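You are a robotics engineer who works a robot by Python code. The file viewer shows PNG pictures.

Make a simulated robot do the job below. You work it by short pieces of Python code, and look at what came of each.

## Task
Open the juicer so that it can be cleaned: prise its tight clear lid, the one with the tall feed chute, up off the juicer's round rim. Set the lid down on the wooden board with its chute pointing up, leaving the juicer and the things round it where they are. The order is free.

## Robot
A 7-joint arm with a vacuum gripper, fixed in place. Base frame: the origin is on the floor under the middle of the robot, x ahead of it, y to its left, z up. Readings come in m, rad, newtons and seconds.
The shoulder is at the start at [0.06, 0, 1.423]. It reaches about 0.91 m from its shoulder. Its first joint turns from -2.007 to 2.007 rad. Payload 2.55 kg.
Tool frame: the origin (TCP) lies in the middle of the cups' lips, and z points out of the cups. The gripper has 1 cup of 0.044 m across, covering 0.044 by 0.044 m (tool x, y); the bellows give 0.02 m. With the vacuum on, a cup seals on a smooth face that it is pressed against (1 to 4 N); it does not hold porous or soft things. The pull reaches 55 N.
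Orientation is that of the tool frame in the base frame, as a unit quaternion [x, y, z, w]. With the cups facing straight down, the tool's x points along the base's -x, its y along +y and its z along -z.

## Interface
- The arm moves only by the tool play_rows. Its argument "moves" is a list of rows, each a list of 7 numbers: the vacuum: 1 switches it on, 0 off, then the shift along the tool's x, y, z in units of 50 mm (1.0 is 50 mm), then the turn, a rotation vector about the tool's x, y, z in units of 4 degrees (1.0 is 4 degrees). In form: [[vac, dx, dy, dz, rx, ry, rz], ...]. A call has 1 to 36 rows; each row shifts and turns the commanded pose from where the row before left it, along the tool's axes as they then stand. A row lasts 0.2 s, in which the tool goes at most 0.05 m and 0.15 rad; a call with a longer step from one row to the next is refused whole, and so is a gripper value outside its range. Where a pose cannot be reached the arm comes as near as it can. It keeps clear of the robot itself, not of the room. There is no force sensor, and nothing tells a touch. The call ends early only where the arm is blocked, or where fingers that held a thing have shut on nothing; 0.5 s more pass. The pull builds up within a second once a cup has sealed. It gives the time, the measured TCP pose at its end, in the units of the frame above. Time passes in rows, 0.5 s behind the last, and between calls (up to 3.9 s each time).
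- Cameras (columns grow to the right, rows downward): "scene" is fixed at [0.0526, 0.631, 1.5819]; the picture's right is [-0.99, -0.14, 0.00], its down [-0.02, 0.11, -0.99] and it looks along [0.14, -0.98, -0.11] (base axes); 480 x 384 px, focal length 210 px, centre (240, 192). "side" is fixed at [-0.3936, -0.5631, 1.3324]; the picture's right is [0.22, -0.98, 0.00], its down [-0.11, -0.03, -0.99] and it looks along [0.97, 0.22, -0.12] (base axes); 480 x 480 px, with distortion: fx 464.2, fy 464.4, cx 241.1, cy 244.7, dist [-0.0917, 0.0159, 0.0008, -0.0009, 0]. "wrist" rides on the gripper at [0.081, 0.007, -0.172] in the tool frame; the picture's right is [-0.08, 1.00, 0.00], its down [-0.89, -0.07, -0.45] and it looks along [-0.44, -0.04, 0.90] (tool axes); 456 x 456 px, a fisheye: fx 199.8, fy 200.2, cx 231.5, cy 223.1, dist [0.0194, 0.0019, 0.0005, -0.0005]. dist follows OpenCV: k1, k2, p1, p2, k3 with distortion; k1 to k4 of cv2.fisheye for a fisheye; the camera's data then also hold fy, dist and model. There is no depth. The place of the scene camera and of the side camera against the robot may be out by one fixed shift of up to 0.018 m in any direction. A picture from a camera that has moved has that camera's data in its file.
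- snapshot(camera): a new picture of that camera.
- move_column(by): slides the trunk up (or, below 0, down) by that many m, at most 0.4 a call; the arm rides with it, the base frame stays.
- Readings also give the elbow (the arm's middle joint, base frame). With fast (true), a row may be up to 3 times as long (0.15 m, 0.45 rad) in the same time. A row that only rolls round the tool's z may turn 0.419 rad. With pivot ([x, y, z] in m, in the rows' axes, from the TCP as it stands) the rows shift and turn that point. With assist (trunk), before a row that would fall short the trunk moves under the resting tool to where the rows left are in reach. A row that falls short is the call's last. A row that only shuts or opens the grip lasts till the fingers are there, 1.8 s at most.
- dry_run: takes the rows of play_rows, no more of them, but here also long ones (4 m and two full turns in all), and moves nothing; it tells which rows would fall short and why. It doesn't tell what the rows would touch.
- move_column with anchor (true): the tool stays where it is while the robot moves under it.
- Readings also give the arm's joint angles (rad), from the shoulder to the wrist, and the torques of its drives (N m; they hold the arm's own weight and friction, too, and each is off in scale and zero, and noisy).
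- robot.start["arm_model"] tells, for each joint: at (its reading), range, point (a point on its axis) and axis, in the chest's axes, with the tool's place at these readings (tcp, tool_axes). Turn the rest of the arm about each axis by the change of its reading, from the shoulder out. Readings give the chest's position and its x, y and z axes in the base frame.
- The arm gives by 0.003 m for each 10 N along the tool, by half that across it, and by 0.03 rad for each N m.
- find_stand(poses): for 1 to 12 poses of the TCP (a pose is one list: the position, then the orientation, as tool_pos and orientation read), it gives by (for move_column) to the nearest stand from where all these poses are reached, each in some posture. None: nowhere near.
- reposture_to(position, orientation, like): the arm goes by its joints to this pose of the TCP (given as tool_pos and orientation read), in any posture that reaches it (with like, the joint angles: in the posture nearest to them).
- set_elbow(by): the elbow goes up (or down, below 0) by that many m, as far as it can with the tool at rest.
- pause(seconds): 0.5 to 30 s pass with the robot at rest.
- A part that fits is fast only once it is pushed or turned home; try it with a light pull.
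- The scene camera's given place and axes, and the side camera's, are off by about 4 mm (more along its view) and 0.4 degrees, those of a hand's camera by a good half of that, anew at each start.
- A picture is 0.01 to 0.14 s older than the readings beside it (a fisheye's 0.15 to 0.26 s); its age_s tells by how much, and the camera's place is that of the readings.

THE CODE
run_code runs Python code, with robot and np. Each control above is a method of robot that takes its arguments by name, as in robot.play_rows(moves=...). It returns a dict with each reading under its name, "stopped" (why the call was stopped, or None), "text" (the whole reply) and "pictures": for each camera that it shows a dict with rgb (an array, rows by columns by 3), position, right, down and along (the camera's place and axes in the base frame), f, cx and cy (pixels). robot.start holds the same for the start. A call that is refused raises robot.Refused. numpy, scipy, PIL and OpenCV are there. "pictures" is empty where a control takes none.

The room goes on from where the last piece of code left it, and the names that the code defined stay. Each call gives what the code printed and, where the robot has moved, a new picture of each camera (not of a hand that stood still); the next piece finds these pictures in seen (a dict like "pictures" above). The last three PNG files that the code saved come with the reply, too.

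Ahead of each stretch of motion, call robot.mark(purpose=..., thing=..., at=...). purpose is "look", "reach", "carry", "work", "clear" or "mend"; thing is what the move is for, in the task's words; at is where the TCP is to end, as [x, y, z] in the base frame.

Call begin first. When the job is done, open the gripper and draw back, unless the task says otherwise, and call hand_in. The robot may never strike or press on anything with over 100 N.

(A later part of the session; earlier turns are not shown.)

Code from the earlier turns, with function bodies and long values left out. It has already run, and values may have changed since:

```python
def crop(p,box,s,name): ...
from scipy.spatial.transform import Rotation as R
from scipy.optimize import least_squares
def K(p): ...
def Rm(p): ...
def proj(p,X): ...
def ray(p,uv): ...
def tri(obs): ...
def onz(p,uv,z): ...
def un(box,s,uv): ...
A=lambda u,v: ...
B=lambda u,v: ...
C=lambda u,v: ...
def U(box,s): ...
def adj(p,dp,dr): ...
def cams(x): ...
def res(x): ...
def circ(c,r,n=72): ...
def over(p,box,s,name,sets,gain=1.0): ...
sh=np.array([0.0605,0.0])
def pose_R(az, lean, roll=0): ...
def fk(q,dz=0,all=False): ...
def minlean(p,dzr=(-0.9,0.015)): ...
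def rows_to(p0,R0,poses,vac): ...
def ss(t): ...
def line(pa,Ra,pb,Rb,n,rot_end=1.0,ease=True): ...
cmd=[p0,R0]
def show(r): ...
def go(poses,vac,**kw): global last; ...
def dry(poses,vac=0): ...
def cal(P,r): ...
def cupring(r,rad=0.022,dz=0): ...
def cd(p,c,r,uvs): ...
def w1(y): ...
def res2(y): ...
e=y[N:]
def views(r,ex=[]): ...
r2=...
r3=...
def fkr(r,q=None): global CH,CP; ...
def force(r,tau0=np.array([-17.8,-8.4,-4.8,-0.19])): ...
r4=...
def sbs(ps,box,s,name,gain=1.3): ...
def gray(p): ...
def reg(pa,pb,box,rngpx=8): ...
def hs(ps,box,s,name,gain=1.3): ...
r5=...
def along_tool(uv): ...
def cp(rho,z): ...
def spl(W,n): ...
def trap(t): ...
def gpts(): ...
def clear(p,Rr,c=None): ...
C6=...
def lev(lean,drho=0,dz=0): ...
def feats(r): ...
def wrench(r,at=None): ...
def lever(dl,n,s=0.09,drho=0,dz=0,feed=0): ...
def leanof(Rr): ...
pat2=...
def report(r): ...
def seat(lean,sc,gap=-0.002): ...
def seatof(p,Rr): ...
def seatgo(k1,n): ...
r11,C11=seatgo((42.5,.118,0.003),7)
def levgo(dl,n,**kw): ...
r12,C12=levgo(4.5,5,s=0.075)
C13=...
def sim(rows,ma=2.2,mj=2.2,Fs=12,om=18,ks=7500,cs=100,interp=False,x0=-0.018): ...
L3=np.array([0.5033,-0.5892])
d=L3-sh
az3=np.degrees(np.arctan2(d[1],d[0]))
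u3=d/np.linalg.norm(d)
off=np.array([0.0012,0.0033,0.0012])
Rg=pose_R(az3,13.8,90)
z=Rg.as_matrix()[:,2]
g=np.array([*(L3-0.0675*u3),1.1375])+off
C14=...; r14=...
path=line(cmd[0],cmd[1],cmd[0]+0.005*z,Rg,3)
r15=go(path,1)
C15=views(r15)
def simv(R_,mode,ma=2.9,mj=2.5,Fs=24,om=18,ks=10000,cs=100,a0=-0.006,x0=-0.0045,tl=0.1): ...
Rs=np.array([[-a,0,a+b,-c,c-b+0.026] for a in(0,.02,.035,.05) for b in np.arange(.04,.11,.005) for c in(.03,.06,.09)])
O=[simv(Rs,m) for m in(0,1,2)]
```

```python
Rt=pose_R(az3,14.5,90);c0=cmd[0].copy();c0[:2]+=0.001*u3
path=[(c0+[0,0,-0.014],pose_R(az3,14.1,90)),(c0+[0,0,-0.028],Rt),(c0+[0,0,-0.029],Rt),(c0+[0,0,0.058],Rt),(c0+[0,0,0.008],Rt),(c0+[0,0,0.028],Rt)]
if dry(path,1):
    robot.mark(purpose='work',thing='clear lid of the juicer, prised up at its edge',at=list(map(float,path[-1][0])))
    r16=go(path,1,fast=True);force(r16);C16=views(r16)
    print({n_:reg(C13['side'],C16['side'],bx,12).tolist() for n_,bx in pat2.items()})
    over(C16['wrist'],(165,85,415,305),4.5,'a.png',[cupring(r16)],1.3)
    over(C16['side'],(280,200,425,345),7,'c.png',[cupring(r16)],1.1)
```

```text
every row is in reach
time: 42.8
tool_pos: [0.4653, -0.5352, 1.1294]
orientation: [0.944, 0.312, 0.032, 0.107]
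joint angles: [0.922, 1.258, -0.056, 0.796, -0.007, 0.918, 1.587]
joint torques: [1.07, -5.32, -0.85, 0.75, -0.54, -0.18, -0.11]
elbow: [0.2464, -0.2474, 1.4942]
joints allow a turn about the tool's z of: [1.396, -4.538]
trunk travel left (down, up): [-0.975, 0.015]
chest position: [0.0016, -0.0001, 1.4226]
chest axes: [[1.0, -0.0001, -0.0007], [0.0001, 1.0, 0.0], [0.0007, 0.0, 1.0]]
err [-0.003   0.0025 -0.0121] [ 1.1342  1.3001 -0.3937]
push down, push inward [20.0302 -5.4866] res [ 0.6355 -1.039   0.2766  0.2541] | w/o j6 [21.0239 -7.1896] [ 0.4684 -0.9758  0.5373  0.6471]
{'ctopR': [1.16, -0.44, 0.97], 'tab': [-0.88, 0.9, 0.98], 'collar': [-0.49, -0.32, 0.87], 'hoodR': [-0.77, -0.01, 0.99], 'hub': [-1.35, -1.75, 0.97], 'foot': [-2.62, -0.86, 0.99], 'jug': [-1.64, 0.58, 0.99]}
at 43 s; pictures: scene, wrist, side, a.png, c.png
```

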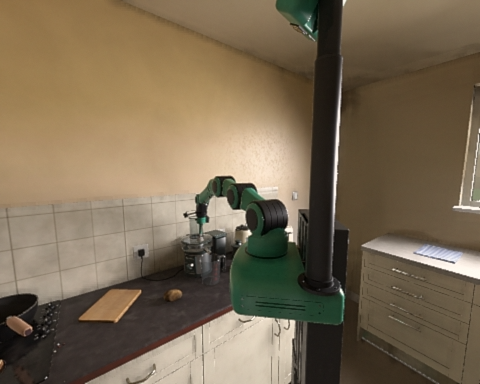

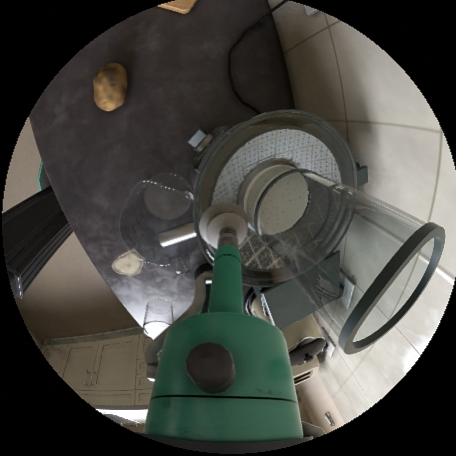

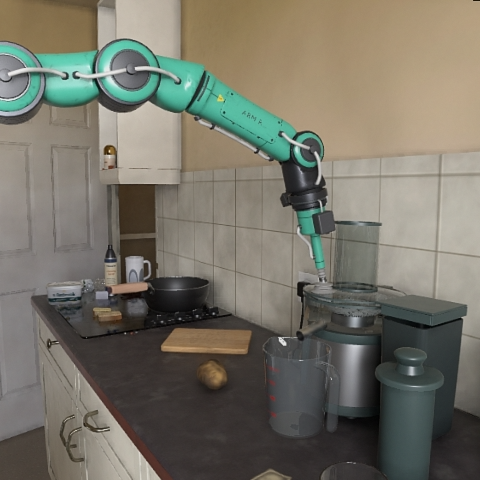

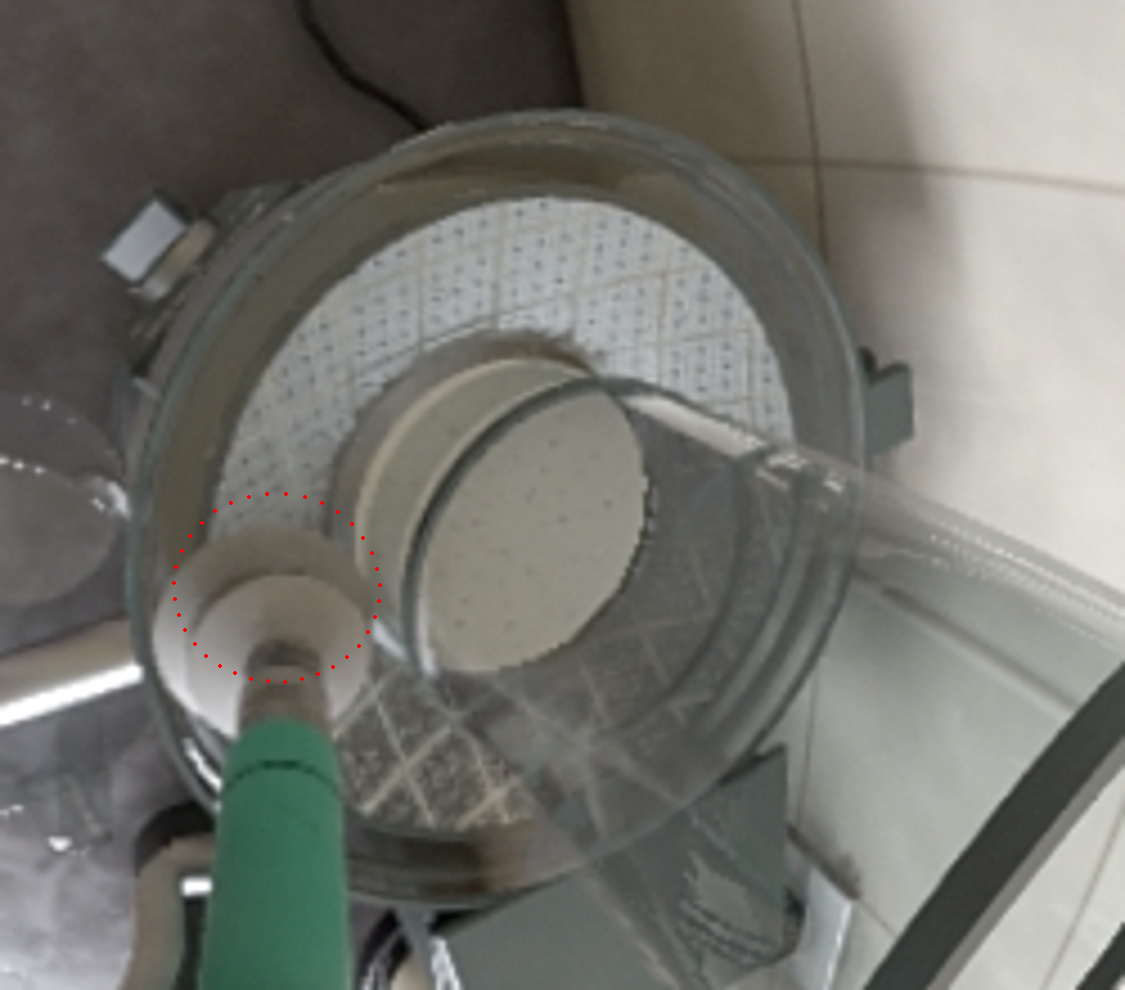

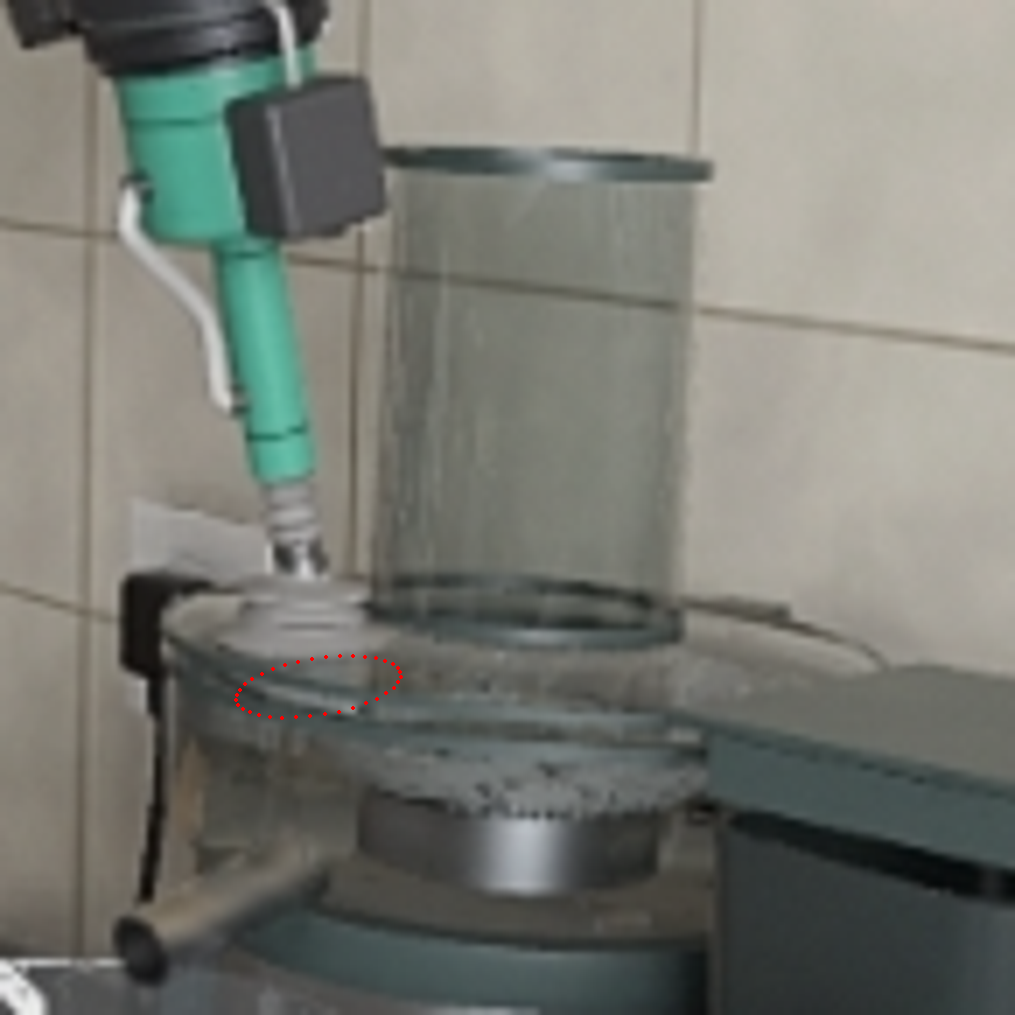

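```python
r17=robot.pause(seconds=1.0);print(r17['text']);force(r17);C17=views(r17)
print(np.array(r17['tool_pos'])-cmd[0])
print({n_:reg(C13['side'],C17['side'],bx,12).tolist() for n_,bx in pat2.items()})
hs([C15['wrist'],C16['wrist'],C17['wrist']],(185,170,275,300),6,'b.png')
over(C17['side'],(280,200,425,345),7,'c.png',[cupring(r17)],1.1)
```

```text
time: 43.8
tool_pos: [0.4662, -0.5363, 1.1359]
orientation: [0.943, 0.311, 0.035, 0.112]
joint angles: [0.922, 1.251, -0.056, 0.796, -0.007, 0.915, 1.587]
joint torques: [1.44, -4.44, -0.88, 0.6, -0.78, -0.39, -0.15]
elbow: [0.2453, -0.2433, 1.4972]
trunk travel left (down, up): [-0.975, 0.015]
chest position: [0.0003, 0.001, 1.4235]
chest axes: [[1.0, 0.0001, 0.0003], [-0.0001, 1.0, -0.0012], [-0.0003, 0.0012, 1.0]]
push down, push inward [21.7682 -7.7172] res [ 0.8858 -1.331   0.1988  0.4599] | w/o j6 [ 23.5367 -10.815 ] [ 0.5838 -1.2165  0.6699  1.1693]
[-0.0021  0.0014 -0.0056]
{'ctopR': [1.81, -0.54, 0.96], 'tab': [-0.43, 0.93, 0.98], 'collar': [0.31, -0.43, 0.82], 'hoodR': [-0.54, -0.13, 0.99], 'hub': [-0.96, -2.2, 0.97], 'foot': [-2.56, -1.36, 0.99], 'jug': [-1.64, 0.59, 0.99]}
at 44 s; pictures: scene, wrist, side, b.png, c.png
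```

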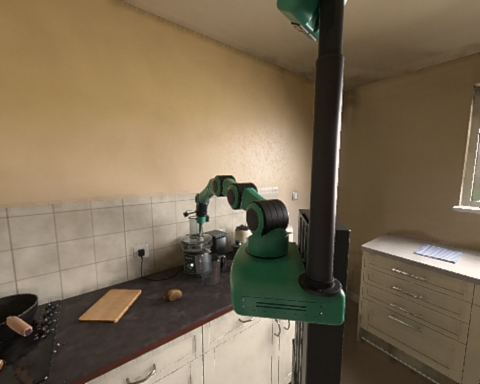

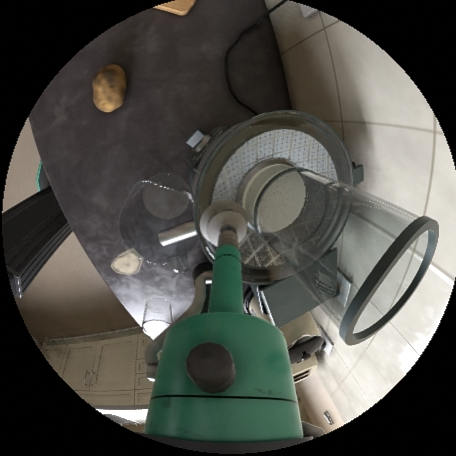

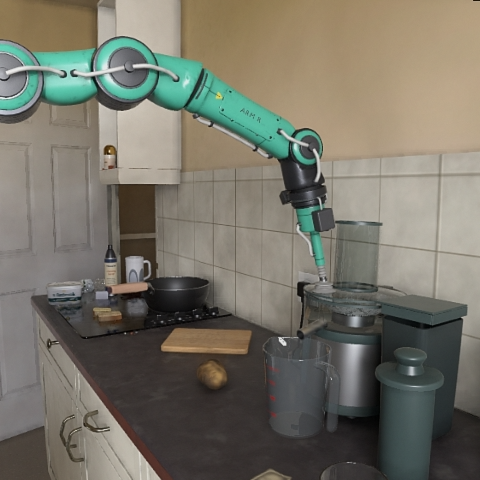

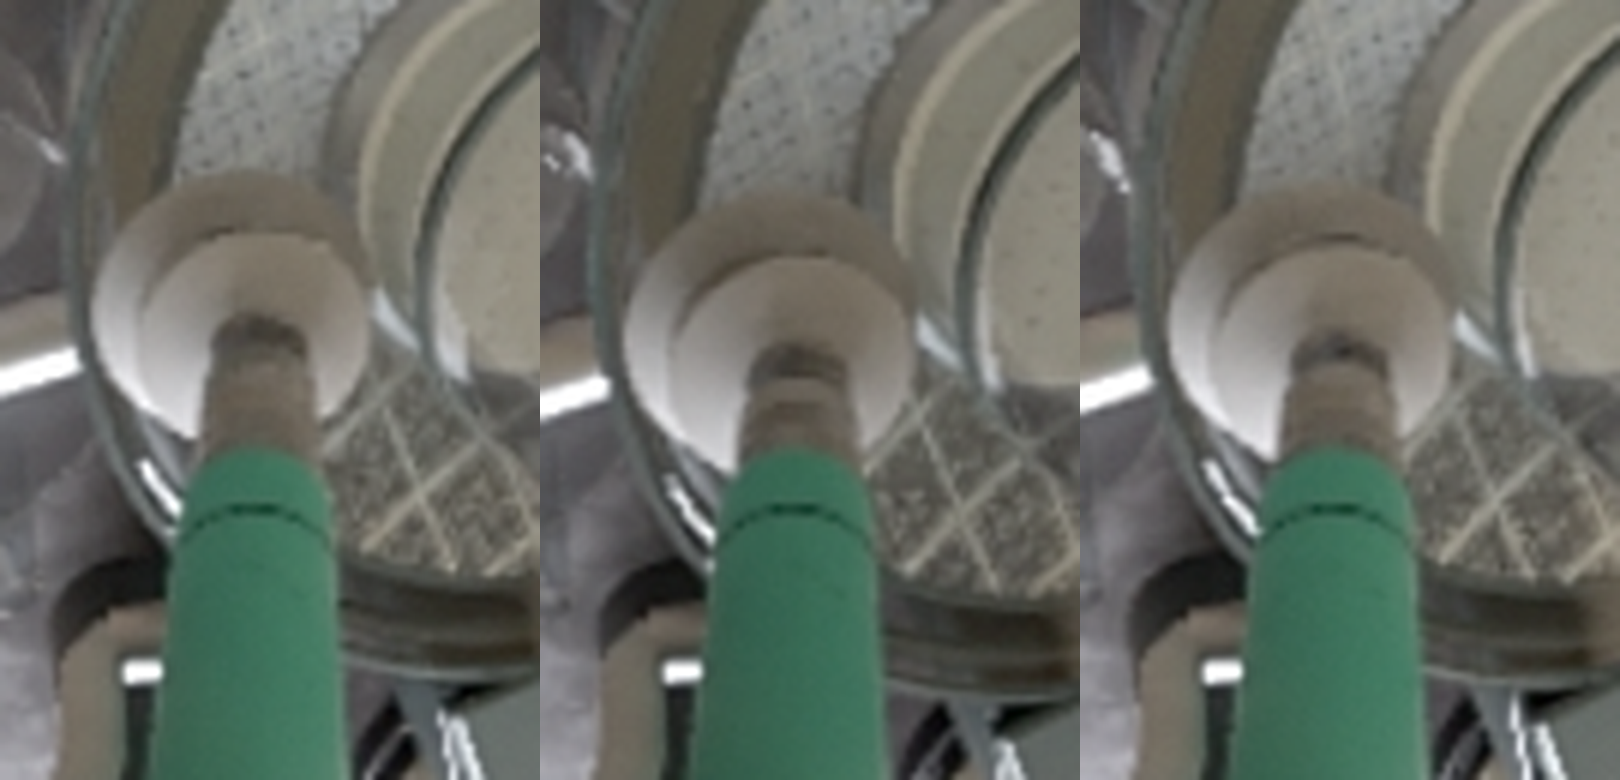

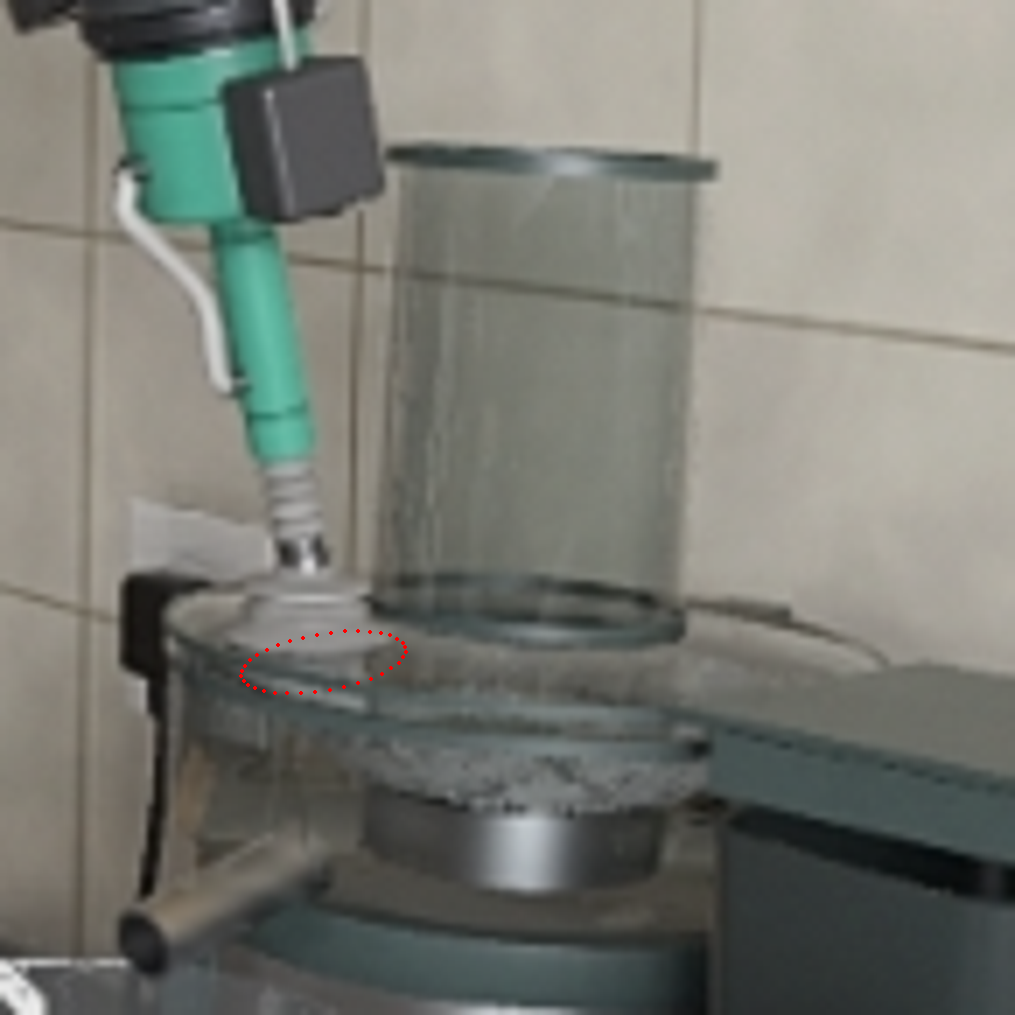

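```python
L2=L3-0.0075*u3;d=L2-sh;az2=np.degrees(np.arctan2(d[1],d[0]));u2=d/np.linalg.norm(d)
off=np.array([0.0,0.0025,0.001])
pd=cmd[0]+np.r_[-0.0075*u3,-0.012]
pathD=line(cmd[0],cmd[1],pd,pose_R(az3,13.8,90),5)
W=[pd,cp(-0.084,1.19),cp(-0.085,1.25),cp(-0.062,1.294),cp(-0.022,1.303),cp(-0.003,1.28),cp(0.004,1.24)]
n=20;Pp=spl(W,n);t=np.arange(1,n+1)/n
path=[(p,pose_R(az2,13.8+(30-13.8)*trap(tt/0.65),90-105*trap((tt-0.08)/0.75))) for p,tt in zip(Pp,t)]
path=[pathD[-1]]+path
print(np.array([clear(*q) for q in path]))
if dry(pathD+path,0):
    robot.mark(purpose='mend',thing='juicer, set back on its feet',at=list(map(float,pd)))
    r18=go(pathD,1)
    robot.mark(purpose='mend',thing="lid's feed chute, to prise the lid",at=list(map(float,cp(0.03,1.18))))
    r19=go(path,0);C19=views(r19)
    sets2=[circ([*L2,e[6]],e[7]),circ([*L2,e[4]],e[5]),circ([*L2,e[2]],e[3])]
    print({n_:reg(C6['side'],C19['side'],bx,12).tolist() for n_,bx in pat2.items()})
    over(C19['wrist'],(90,0,350,310),4,'a.png',sets2,1.3)
    over(C19['side'],(250,150,480,450),4,'c.png',sets2+[cupring(r19)],1.1)
```

```text
[0.     0.0012 0.0051 0.01   0.0149 0.02   0.0239 0.0265 0.0268 0.0215 0.0186 0.0275 0.0339 0.029  0.024  0.0161 0.0155 0.0154 0.0148 0.0144 0.0139]
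every row is in reach
time: 45.0
tool_pos: [0.4582, -0.5302, 1.1322]
orientation: [0.943, 0.311, 0.036, 0.112]
joint angles: [0.923, 1.225, -0.037, 0.84, -0.005, 0.883, 1.583]
joint torques: [0.1, 1.27, 1.86, 2.03, -0.38, -1.58, -0.14]
elbow: [0.2455, -0.2458, 1.5046]
joints allow a turn about the tool's z of: [1.396, -4.538]
trunk travel left (down, up): [-0.975, 0.015]
chest position: [-0.0036, 0.0051, 1.4244]
chest axes: [[1.0, -0.0002, 0.0028], [0.0002, 1.0, -0.0035], [-0.0028, 0.0035, 1.0]]
err [-0.0056  0.0015  0.0027] [ 0.1694  0.2527 -0.4332]
time: 50.3
tool_pos: [0.5015, -0.5841, 1.241]
orientation: [0.318, 0.912, -0.143, 0.216]
joint angles: [0.927, 1.023, -0.007, 0.918, 0.005, 0.681, -0.26]
joint torques: [0.03, -16.7, -8.26, -5.03, -0.02, -0.32, 0.01]
elbow: [0.2317, -0.2288, 1.5569]
joints allow a turn about the tool's z of: [3.142, -2.618]
trunk travel left (down, up): [-0.975, 0.015]
chest position: [0.0011, -0.0011, 1.4228]
chest axes: [[1.0, 0.0, -0.0008], [0.0, 1.0, 0.0009], [0.0008, -0.0009, 1.0]]
err [ 0.0003 -0.0002  0.    ] [ 0.1944 -0.3025 -0.2755]
{'ctopR': [-0.45, 0.14, 0.98], 'tab': [-4.25, -0.29, 0.97], 'collar': [-0.6, 0.54, 0.98], 'hoodR': [1.98, -1.47, 1.0], 'hub': [-0.58, 0.87, 0.99], 'foot': [0.89, 1.42, 0.99], 'jug': [-3.71, 1.13, 0.99]}
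at 50 s; pictures: scene, wrist, side, a.png, c.png
```

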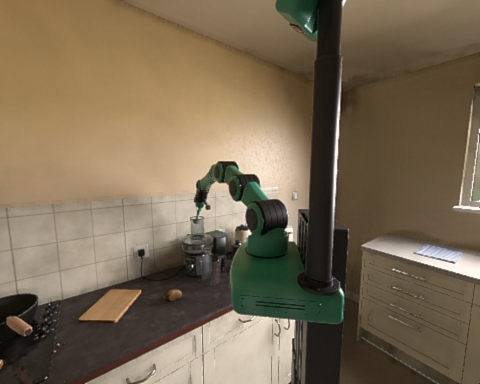

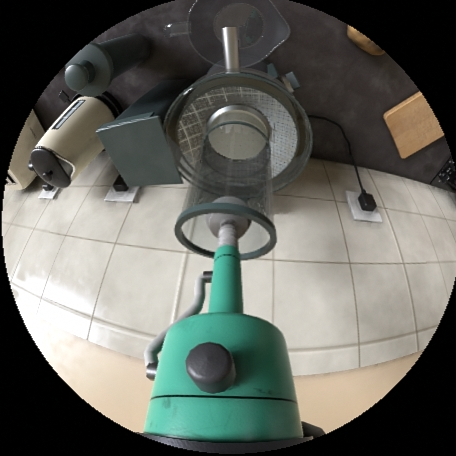

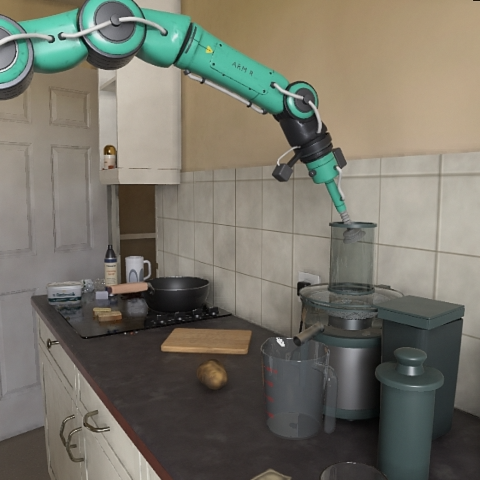

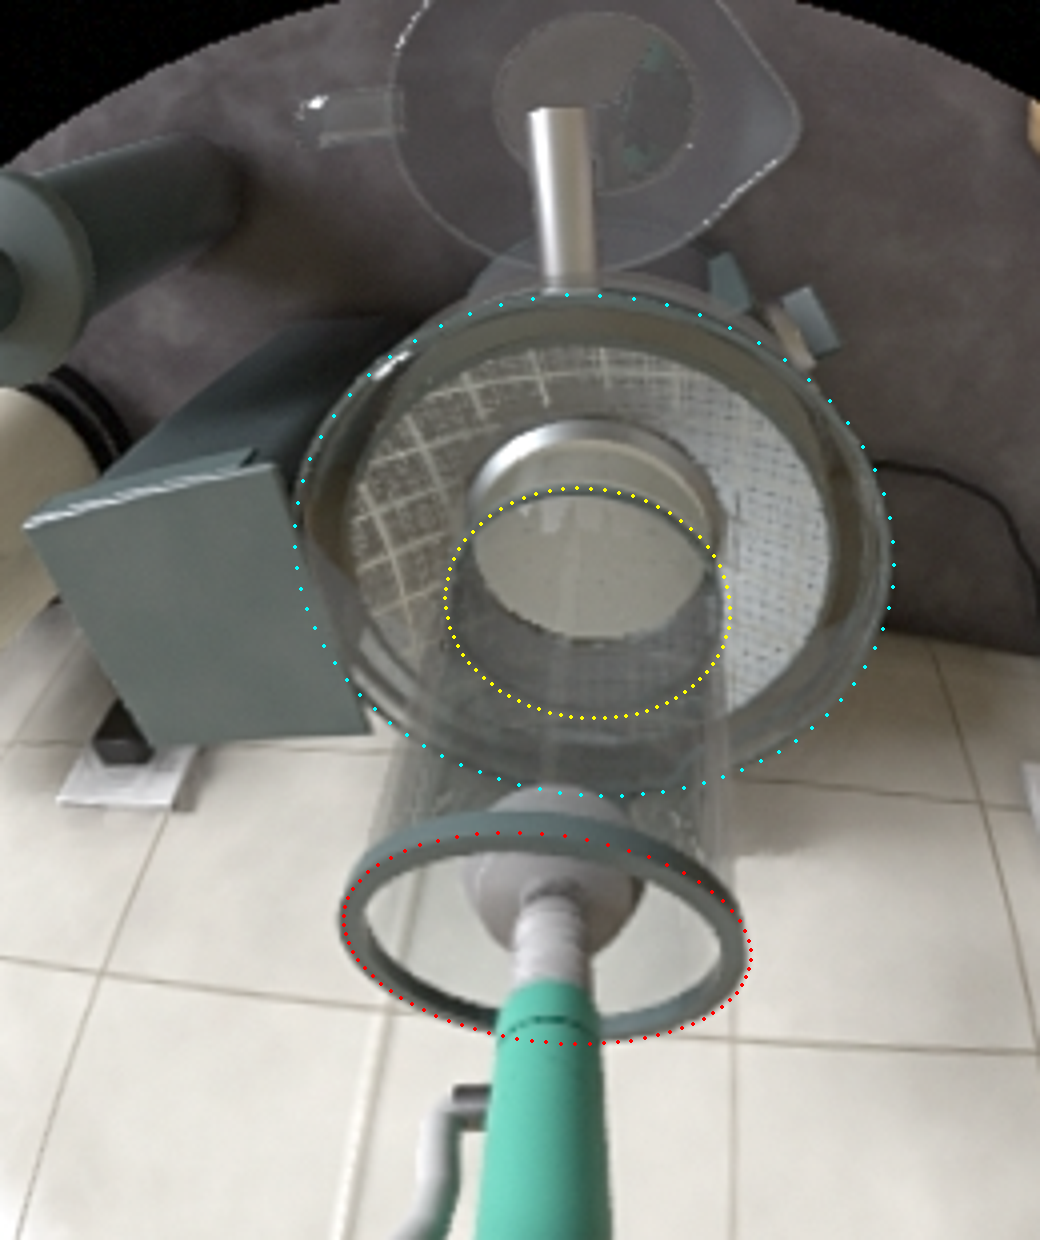

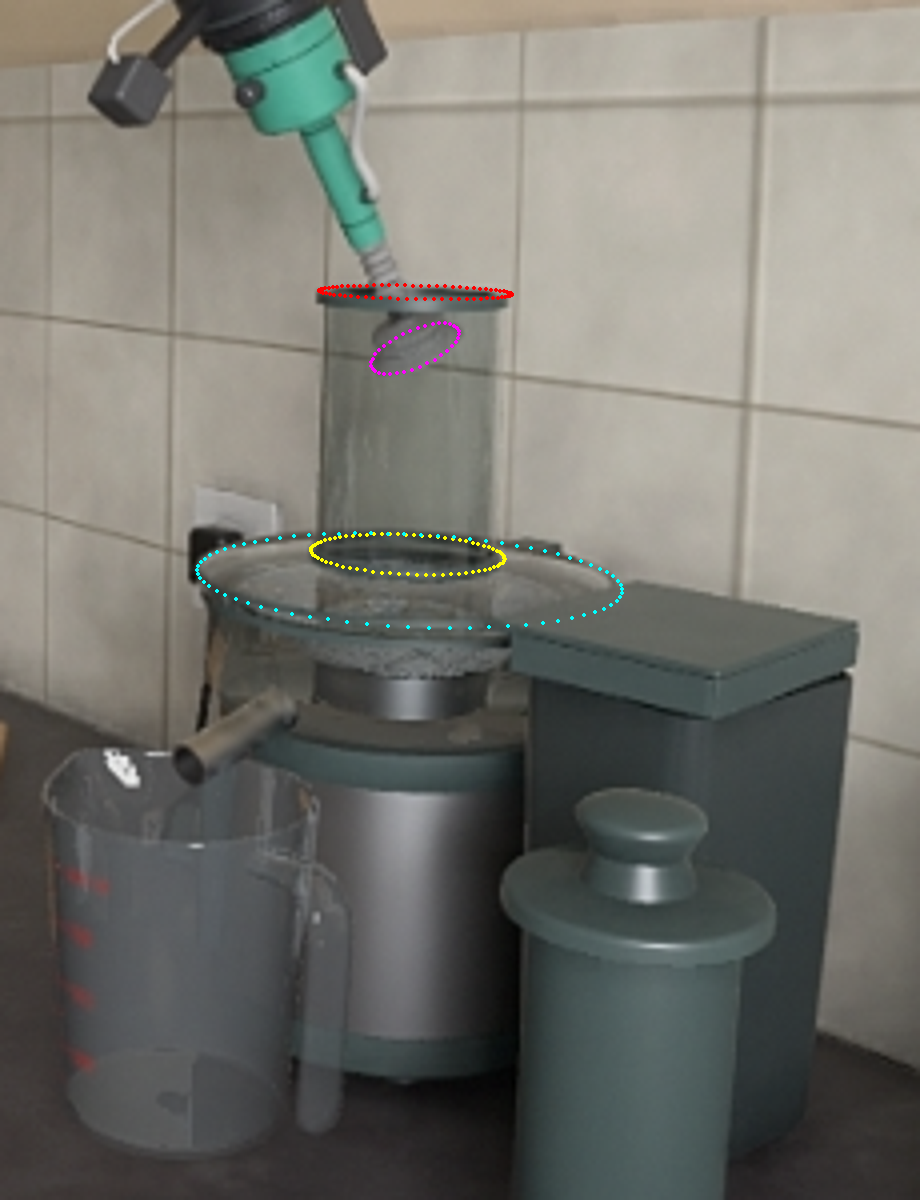

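```python
off=np.array([0.0,0.001,0.0005])
s9=U((250,150),4)
def bx_(uv,a,b): u,v=s9(*uv).round().astype(int);return (u-a,v-b,u+a+1,v+b+1)
TR={'ctop':(bx_((495,298),9,7),np.r_[L2,1.265]),'hub':(bx_((405,695),23,8),np.r_[L2-[0.025,0],1.085]),
 'tab':(bx_((540,548),9,5),onz(C19['side'],s9(540,548),1.133)),'hoodR':(bx_((850,635),7,7),onz(C19['side'],s9(857,625),1.135)),
 'hoodF':(bx_((718,682),10,6),onz(C19['side'],s9(718,680),1.135)),'spout':(bx_((195,762),6,6),onz(C19['side'],s9(190,765),1.07)),
 'foot':(bx_((403,1078),8,4),onz(C19['side'],s9(403,1084),0.908))}
print({k:v[1] for k,v in TR.items()})
def jpose(Cx):
    o=np.r_[L2,0.908];ob={k:reg(C19['side'],Cx['side'],v[0],14) for k,v in TR.items()}
    sc=reg(C19['scene'],Cx['scene'],(183,255,197,273),5);kn=np.r_[L2+[0.05,0.075],0.99]
    def f(v):
        Rr=R.from_rotvec(v[3:]);r=[(proj(C19['side'],o+v[:3]+Rr.apply(X-o))[0]-proj(C19['side'],X)[0]-ob[k][:2]) for k,(b,X) in TR.items()]
        r.append(proj(C19['scene'],o+v[:3]+Rr.apply(kn-o))[0]-proj(C19['scene'],kn)[0]-sc[:2])
        return np.concatenate(r)
    s=least_squares(f,np.zeros(6),x_scale=0.01,loss='soft_l1',f_scale=0.3);v=s.x;v2=np.array([-u2[1],u2[0]])
    print('base shift out/left/up mm',np.round([v[:2]@u2*1e3,v[:2]@v2*1e3,v[2]*1e3],1),'tilt out/left, yaw deg',np.degrees([v[3:5]@v2,-v[3:5]@u2,v[5]]).round(2),'res',s.fun.round(1))
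    print('jug',reg(C6['side'],Cx['side'],pat2['jug'],14))
def report(r):
    wrench(r,[*L2,1.135]);Cx=views(r)
    er=np.array(r['tool_pos'])-cmd[0]+off
    print('lean cmd/act',leanof(cmd[1]),leanof(R.from_quat(r['orientation'])),'rho',(np.array(r['tool_pos'])[:2]-L2)@u2,'defl',er[:2]@u2,er[2])
    print(np.array(seatof(np.array(r['tool_pos']),R.from_quat(r['orientation']))))
    jpose(Cx)
    over(Cx['wrist'],(110,30,350,310),3.5,'a.png',[],1.3)
    over(Cx['side'],(260,150,440,350),5,'c.png',[],1.1)
    return Cx
path=[(cp(0.008,1.226),pose_R(az2,30,-15)),(cp(0.013,1.208),pose_R(az2,30,-15)),(cp(0.018,1.192),pose_R(az2,30,-15))]+[seat(*k) for k in [(30,.106,-.001),(30.3,.115,-.001),(32,.117,-.001),(34,.117,-.001),(36,.117,0),(38,.117,0.001)]]
path+=line(*path[-1],cp(0.055,1.187),pose_R(az2,45.5,-15),6,ease=False)
if dry(path,0):
    robot.mark(purpose='work',thing='clear lid, prised by its feed chute',at=list(map(float,path[-1][0])))
    r20=go(path,0);C20=report(r20)
```

```text
{'ctop': array([ 0.4988, -0.5832,  1.265 ]), 'hub': array([ 0.4738, -0.5832,  1.085 ]), 'tab': array([ 0.5718, -0.6513,  1.133 ]), 'hoodR': array([ 0.4264, -0.7723,  1.135 ]), 'hoodF': array([ 0.3277, -0.6985,  1.135 ]), 'spout': array([ 0.3828, -0.4926,  1.07  ]), 'foot': array([ 0.4282, -0.5898,  0.908 ])}
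every row is in reach
time: 53.7
tool_pos: [0.5229, -0.6161, 1.1804]
orientation: [0.295, 0.892, -0.18, 0.292]
joint angles: [0.937, 1.143, 0.065, 0.869, 0.113, 0.368, -0.393]
joint torques: [-3.69, -22.04, -13.61, -12.24, 1.38, -4.18, 0.43]
elbow: [0.2398, -0.2428, 1.5115]
joints allow a turn about the tool's z of: [3.316, -2.793]
trunk travel left (down, up): [-0.975, 0.015]
chest position: [-0.0036, -0.0015, 1.4229]
chest axes: [[1.0, -0.0008, 0.0019], [0.0008, 1.0, 0.0005], [-0.0019, -0.0005, 1.0]]
err [-0.0089  0.0101 -0.0071] [4.9126 2.474  1.9105]
dtau [-4.886  -5.3533 -7.1769 -3.7366] up,out,moment [-0.1087 23.3891 -2.0902] res [-0.3145  0.7572 -0.53    0.0873]
lean cmd/act 45.50000000000001 40.114795658231515 rho 0.040779534755721054 defl -0.014220465244279027 -0.006600000000000106
[40.1148  0.117  -0.0049]
base shift out/left/up mm [ 5.4 -4.3  0.8] tilt out/left, yaw deg [0.12 0.71 3.4 ] res [ 0.  -0.1  0.9  0.1 -1.3 -0.2 -0.   0.2  0.   0.1 -1.1 -0.5  0.7  0.1 -0.2  0.1]
jug [-3.73  1.11  0.99]
at 54 s; pictures: scene, wrist, side, a.png, c.png
```

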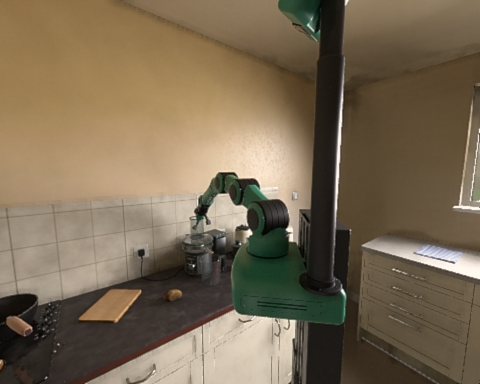

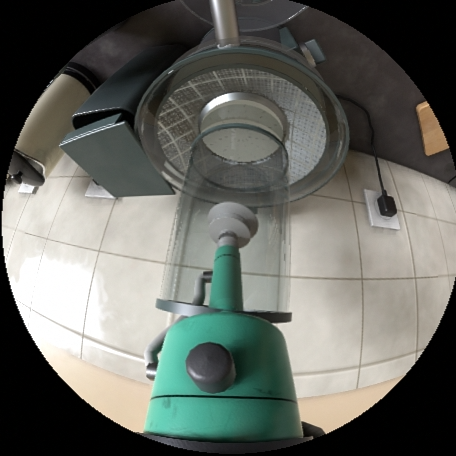

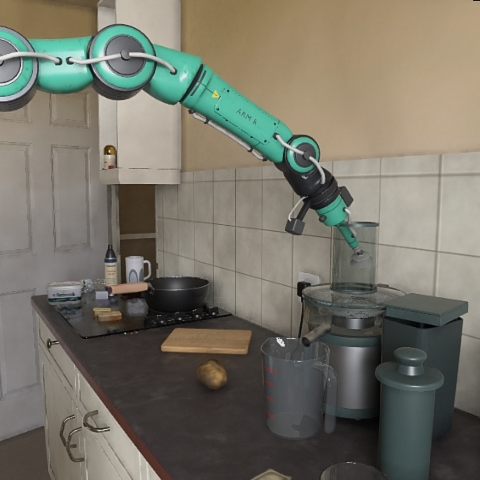

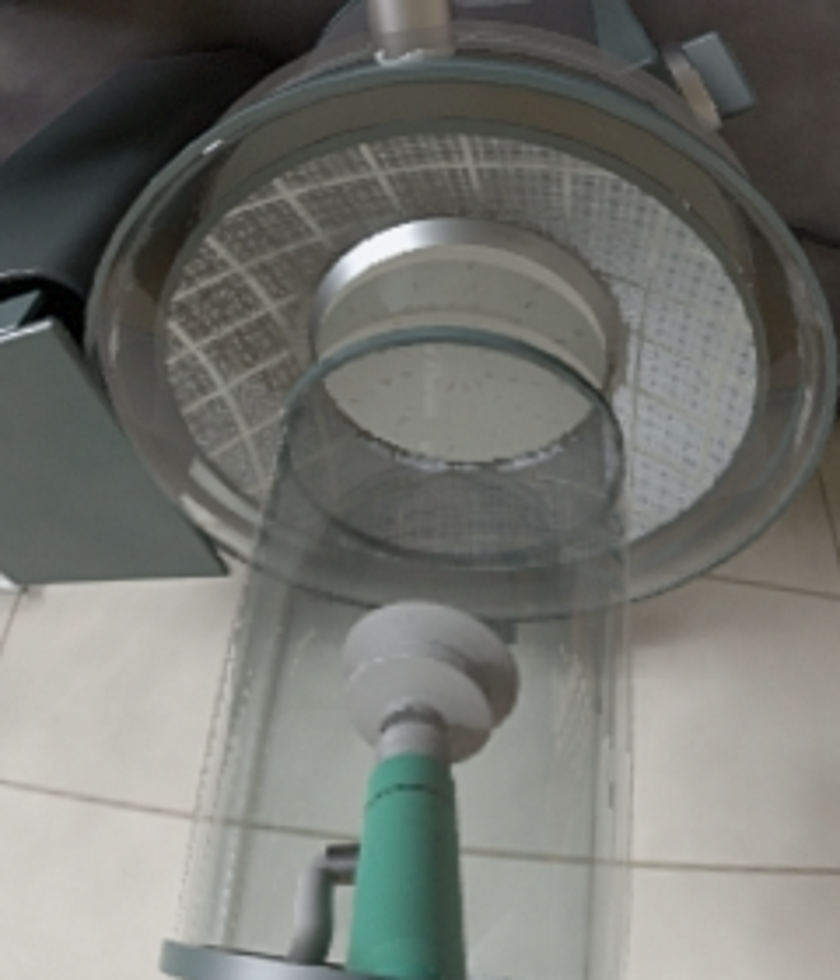

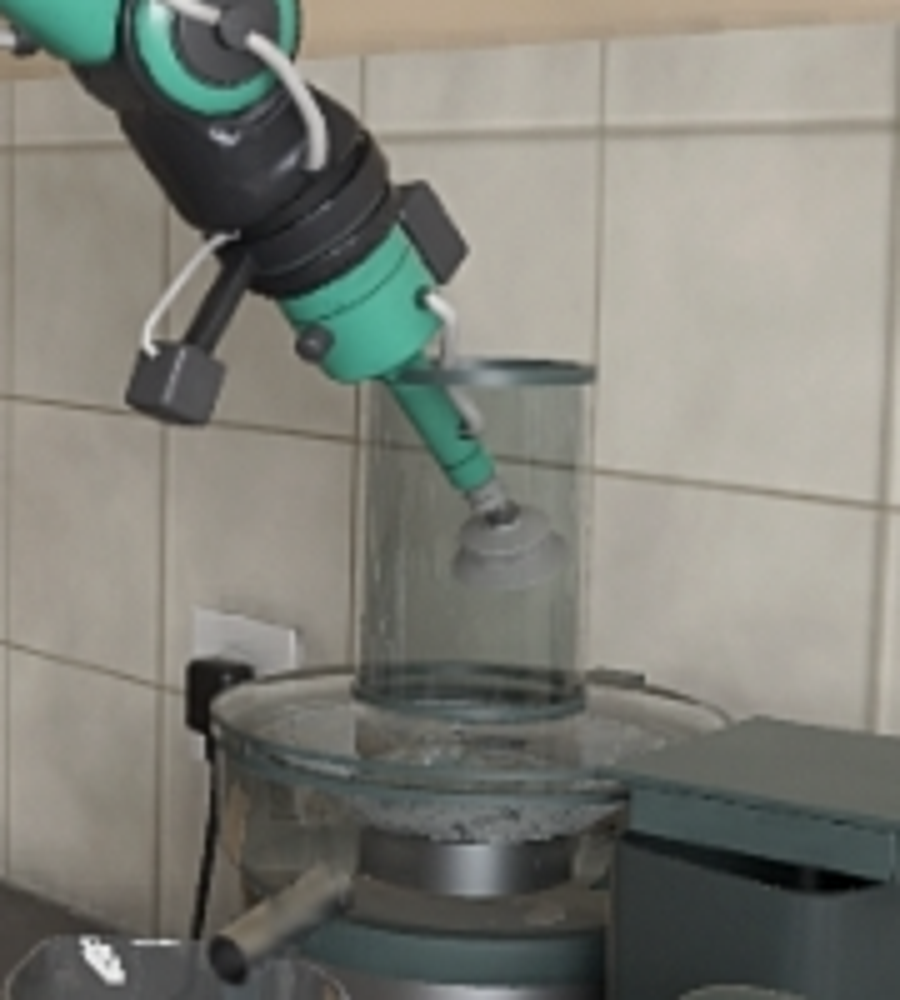

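```python
v2=np.array([-u2[1],u2[0]])
def levgo(dl,n,dv=0,**kw):
    path=lever(dl,n,**kw);path=[(p+np.r_[dv*v2*min(1,(i+1)/(0.6*n)),0],Rr) for i,(p,Rr) in enumerate(path)]
    robot.mark(purpose='work',thing='clear lid, prised by its feed chute',at=list(map(float,path[-1][0])))
    r=go(path,0);Cx=report(r);return r,Cx
r21,C21=levgo(4.5,6,dv=-0.008,s=0.11,dz=-0.003)
```

```text
time: 55.4
tool_pos: [0.5114, -0.6306, 1.185]
orientation: [0.311, 0.875, -0.216, 0.302]
joint angles: [0.951, 1.119, 0.056, 0.951, -0.021, 0.253, -0.248]
joint torques: [5.49, -20.01, -11.36, -9.23, -0.77, -3.45, -0.17]
elbow: [0.2337, -0.243, 1.5174]
joints allow a turn about the tool's z of: [3.491, -2.618]
trunk travel left (down, up): [-0.975, 0.015]
chest position: [0.0034, 0.0021, 1.4248]
chest axes: [[1.0, 0.0013, -0.0019], [-0.0013, 1.0, -0.0014], [0.0019, 0.0014, 1.0]]
err [-0.0175  0.005  -0.0059] [ 4.7653  4.355  -1.3742]
dtau [-2.9898 -3.1505 -4.1943 -2.9735] up,out,moment [-0.932   8.6709  0.9853] res [-0.17    0.3944 -0.2647  0.0403]
lean cmd/act 50.0 43.586295771285705 rho 0.04546204636061207 defl -0.015345292975515642 -0.0053933820074642536
[43.5863  0.1169 -0.0054]
base shift out/left/up mm [12.8 -6.3  2.4] tilt out/left, yaw deg [-0.98 -1.28 -0.93] res [-0.5  0.2 -0.1 -0.2  0.2  0.2  0.1  0.  -0.   0.   0.3 -0.  -0.1 -0.1  0.4 -0.3]
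jug [-3.73  1.11  0.99]
at 55 s; pictures: scene, wrist, side, a.png, c.png
```

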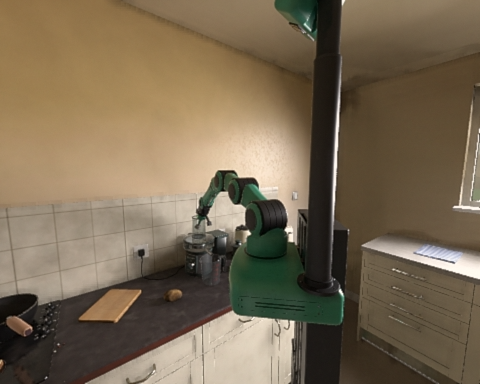

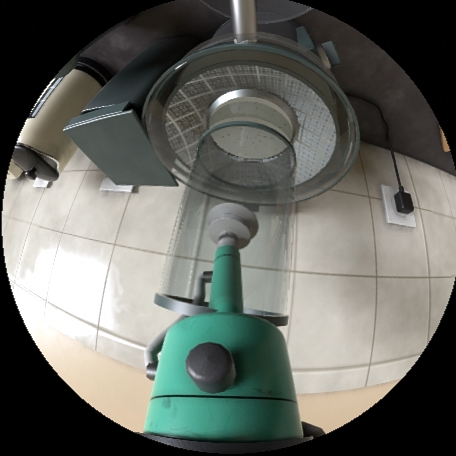

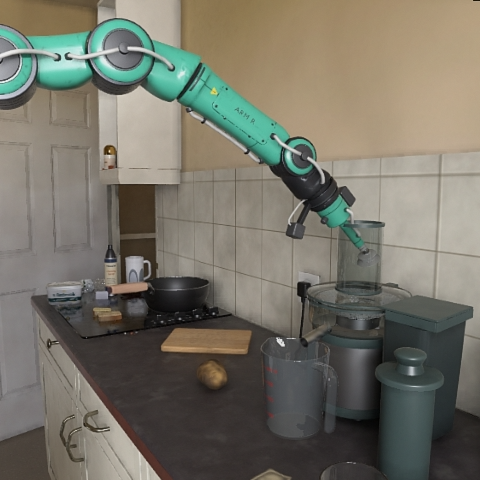

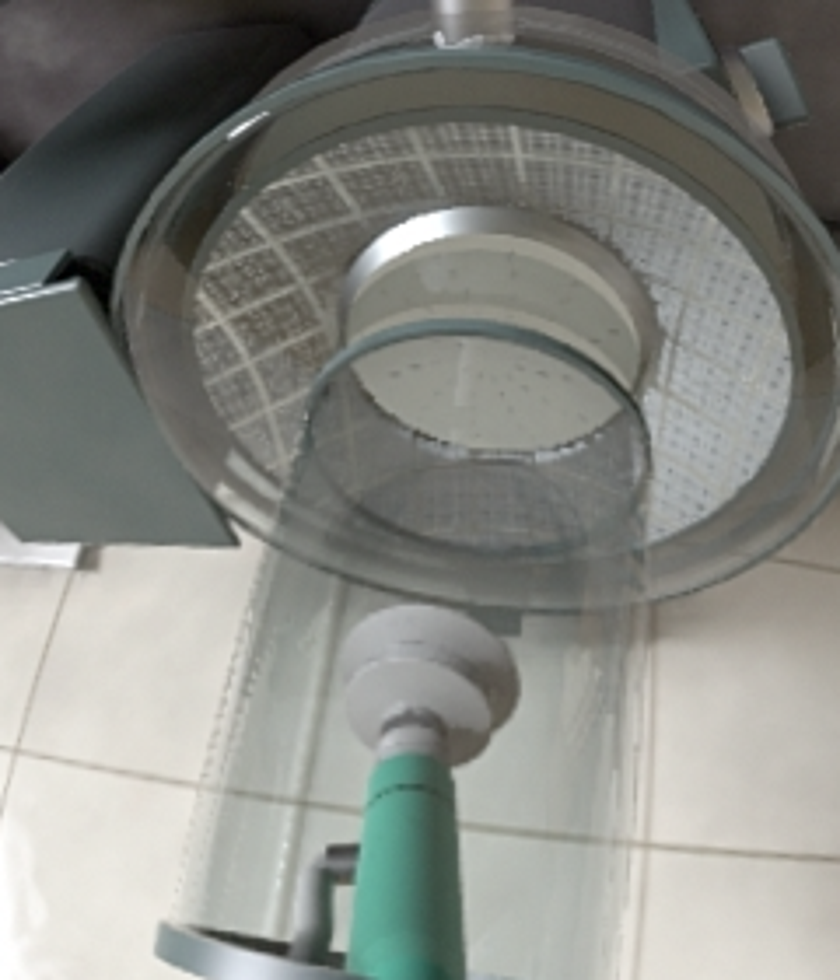

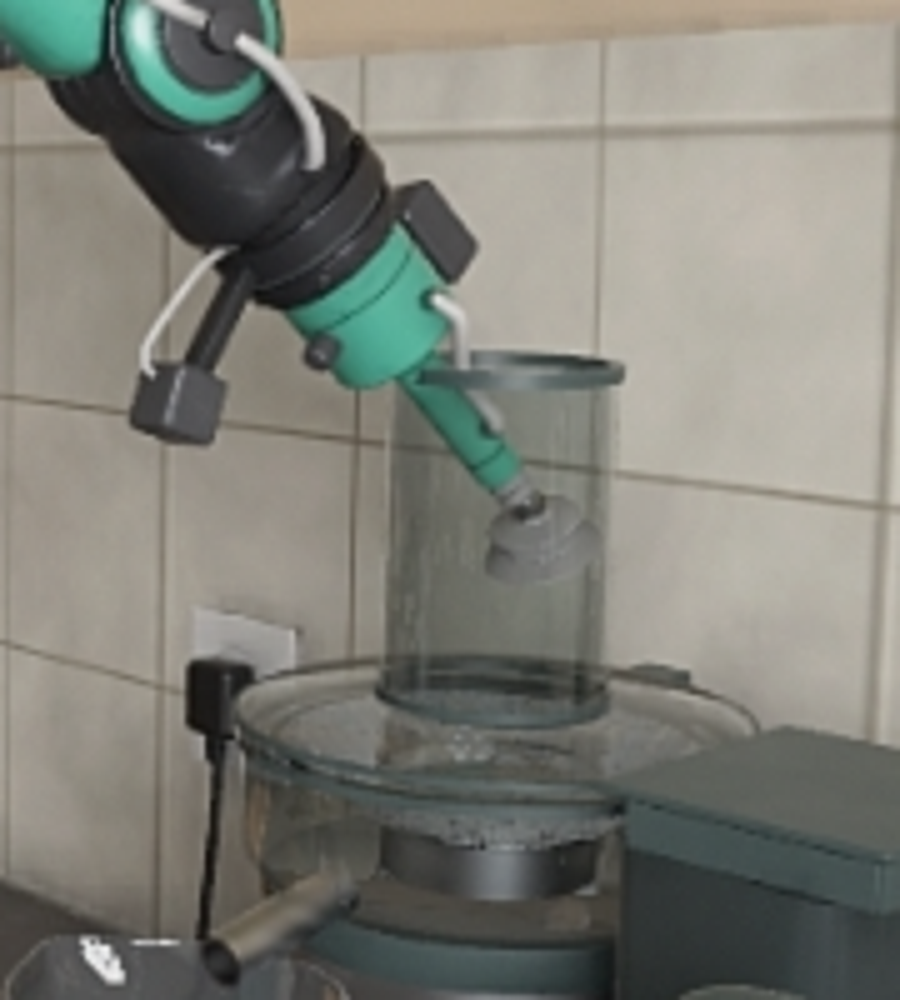

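```python
hs([C12['side'],C20['side'],C21['side']],(315,195,395,275),7,'a.png',1.0)
hs([C12['wrist'],C20['wrist'],C21['wrist']],(140,185,310,355),3.3,'b.png',1.0)
over(C21['side'],(250,200,480,450),4.5,'c.png',[],1.3)
for r in (r2,r3,r4,r5,r14,r15,r16,r17,r18,r11,r12,r20,r21):
    p,M,js=fkr(r);dlt=np.array(r['tool_pos'])-p;print(r['time'],np.round([dlt[:2]@u2*1e3,dlt[:2]@v2*1e3,dlt[2]*1e3],1),np.degrees((R.from_quat(r['orientation'])*R.from_matrix(M).inv()).as_rotvec()).round(2))
```

```text
7.7 [-0.1  1.6  1.1] [-0.17 -0.1  -0.08]
9.8 [-0.3  1.1 -0.8] [-0.06  0.02 -0.07]
11.7 [-0.1  1.8  1.4] [-0.1   0.03  0.12]
13.5 [-0.8  0.3 -1.2] [-0.01  0.06 -0.09]
40.2 [-1.2  0.3 -1.7] [-0.15  0.06  0.04]
41.2 [-0.2  1.7  0.6] [-0.05  0.01  0.  ]
42.8 [-2.2  1.1  0.5] [-0.09  0.21  0.11]
43.8 [-2.4  1.3  0.1] [-0.01  0.09  0.05]
45.0 [-0.9 -0.5 -0.4] [-0.1  -0.   -0.05]
30.5 [-1.7 -0.1  1.2] [-0.05  0.08 -0.02]
31.8 [-2.4  2.2  1.6] [-0.12  0.05 -0.15]
53.7 [-0.7  2.1  0.8] [ 0.04 -0.07 -0.1 ]
55.4 [-1.1 -0.9 -1.6] [-0.01  0.15 -0.05]
at 55 s; pictures: a.png, b.png, c.png
```

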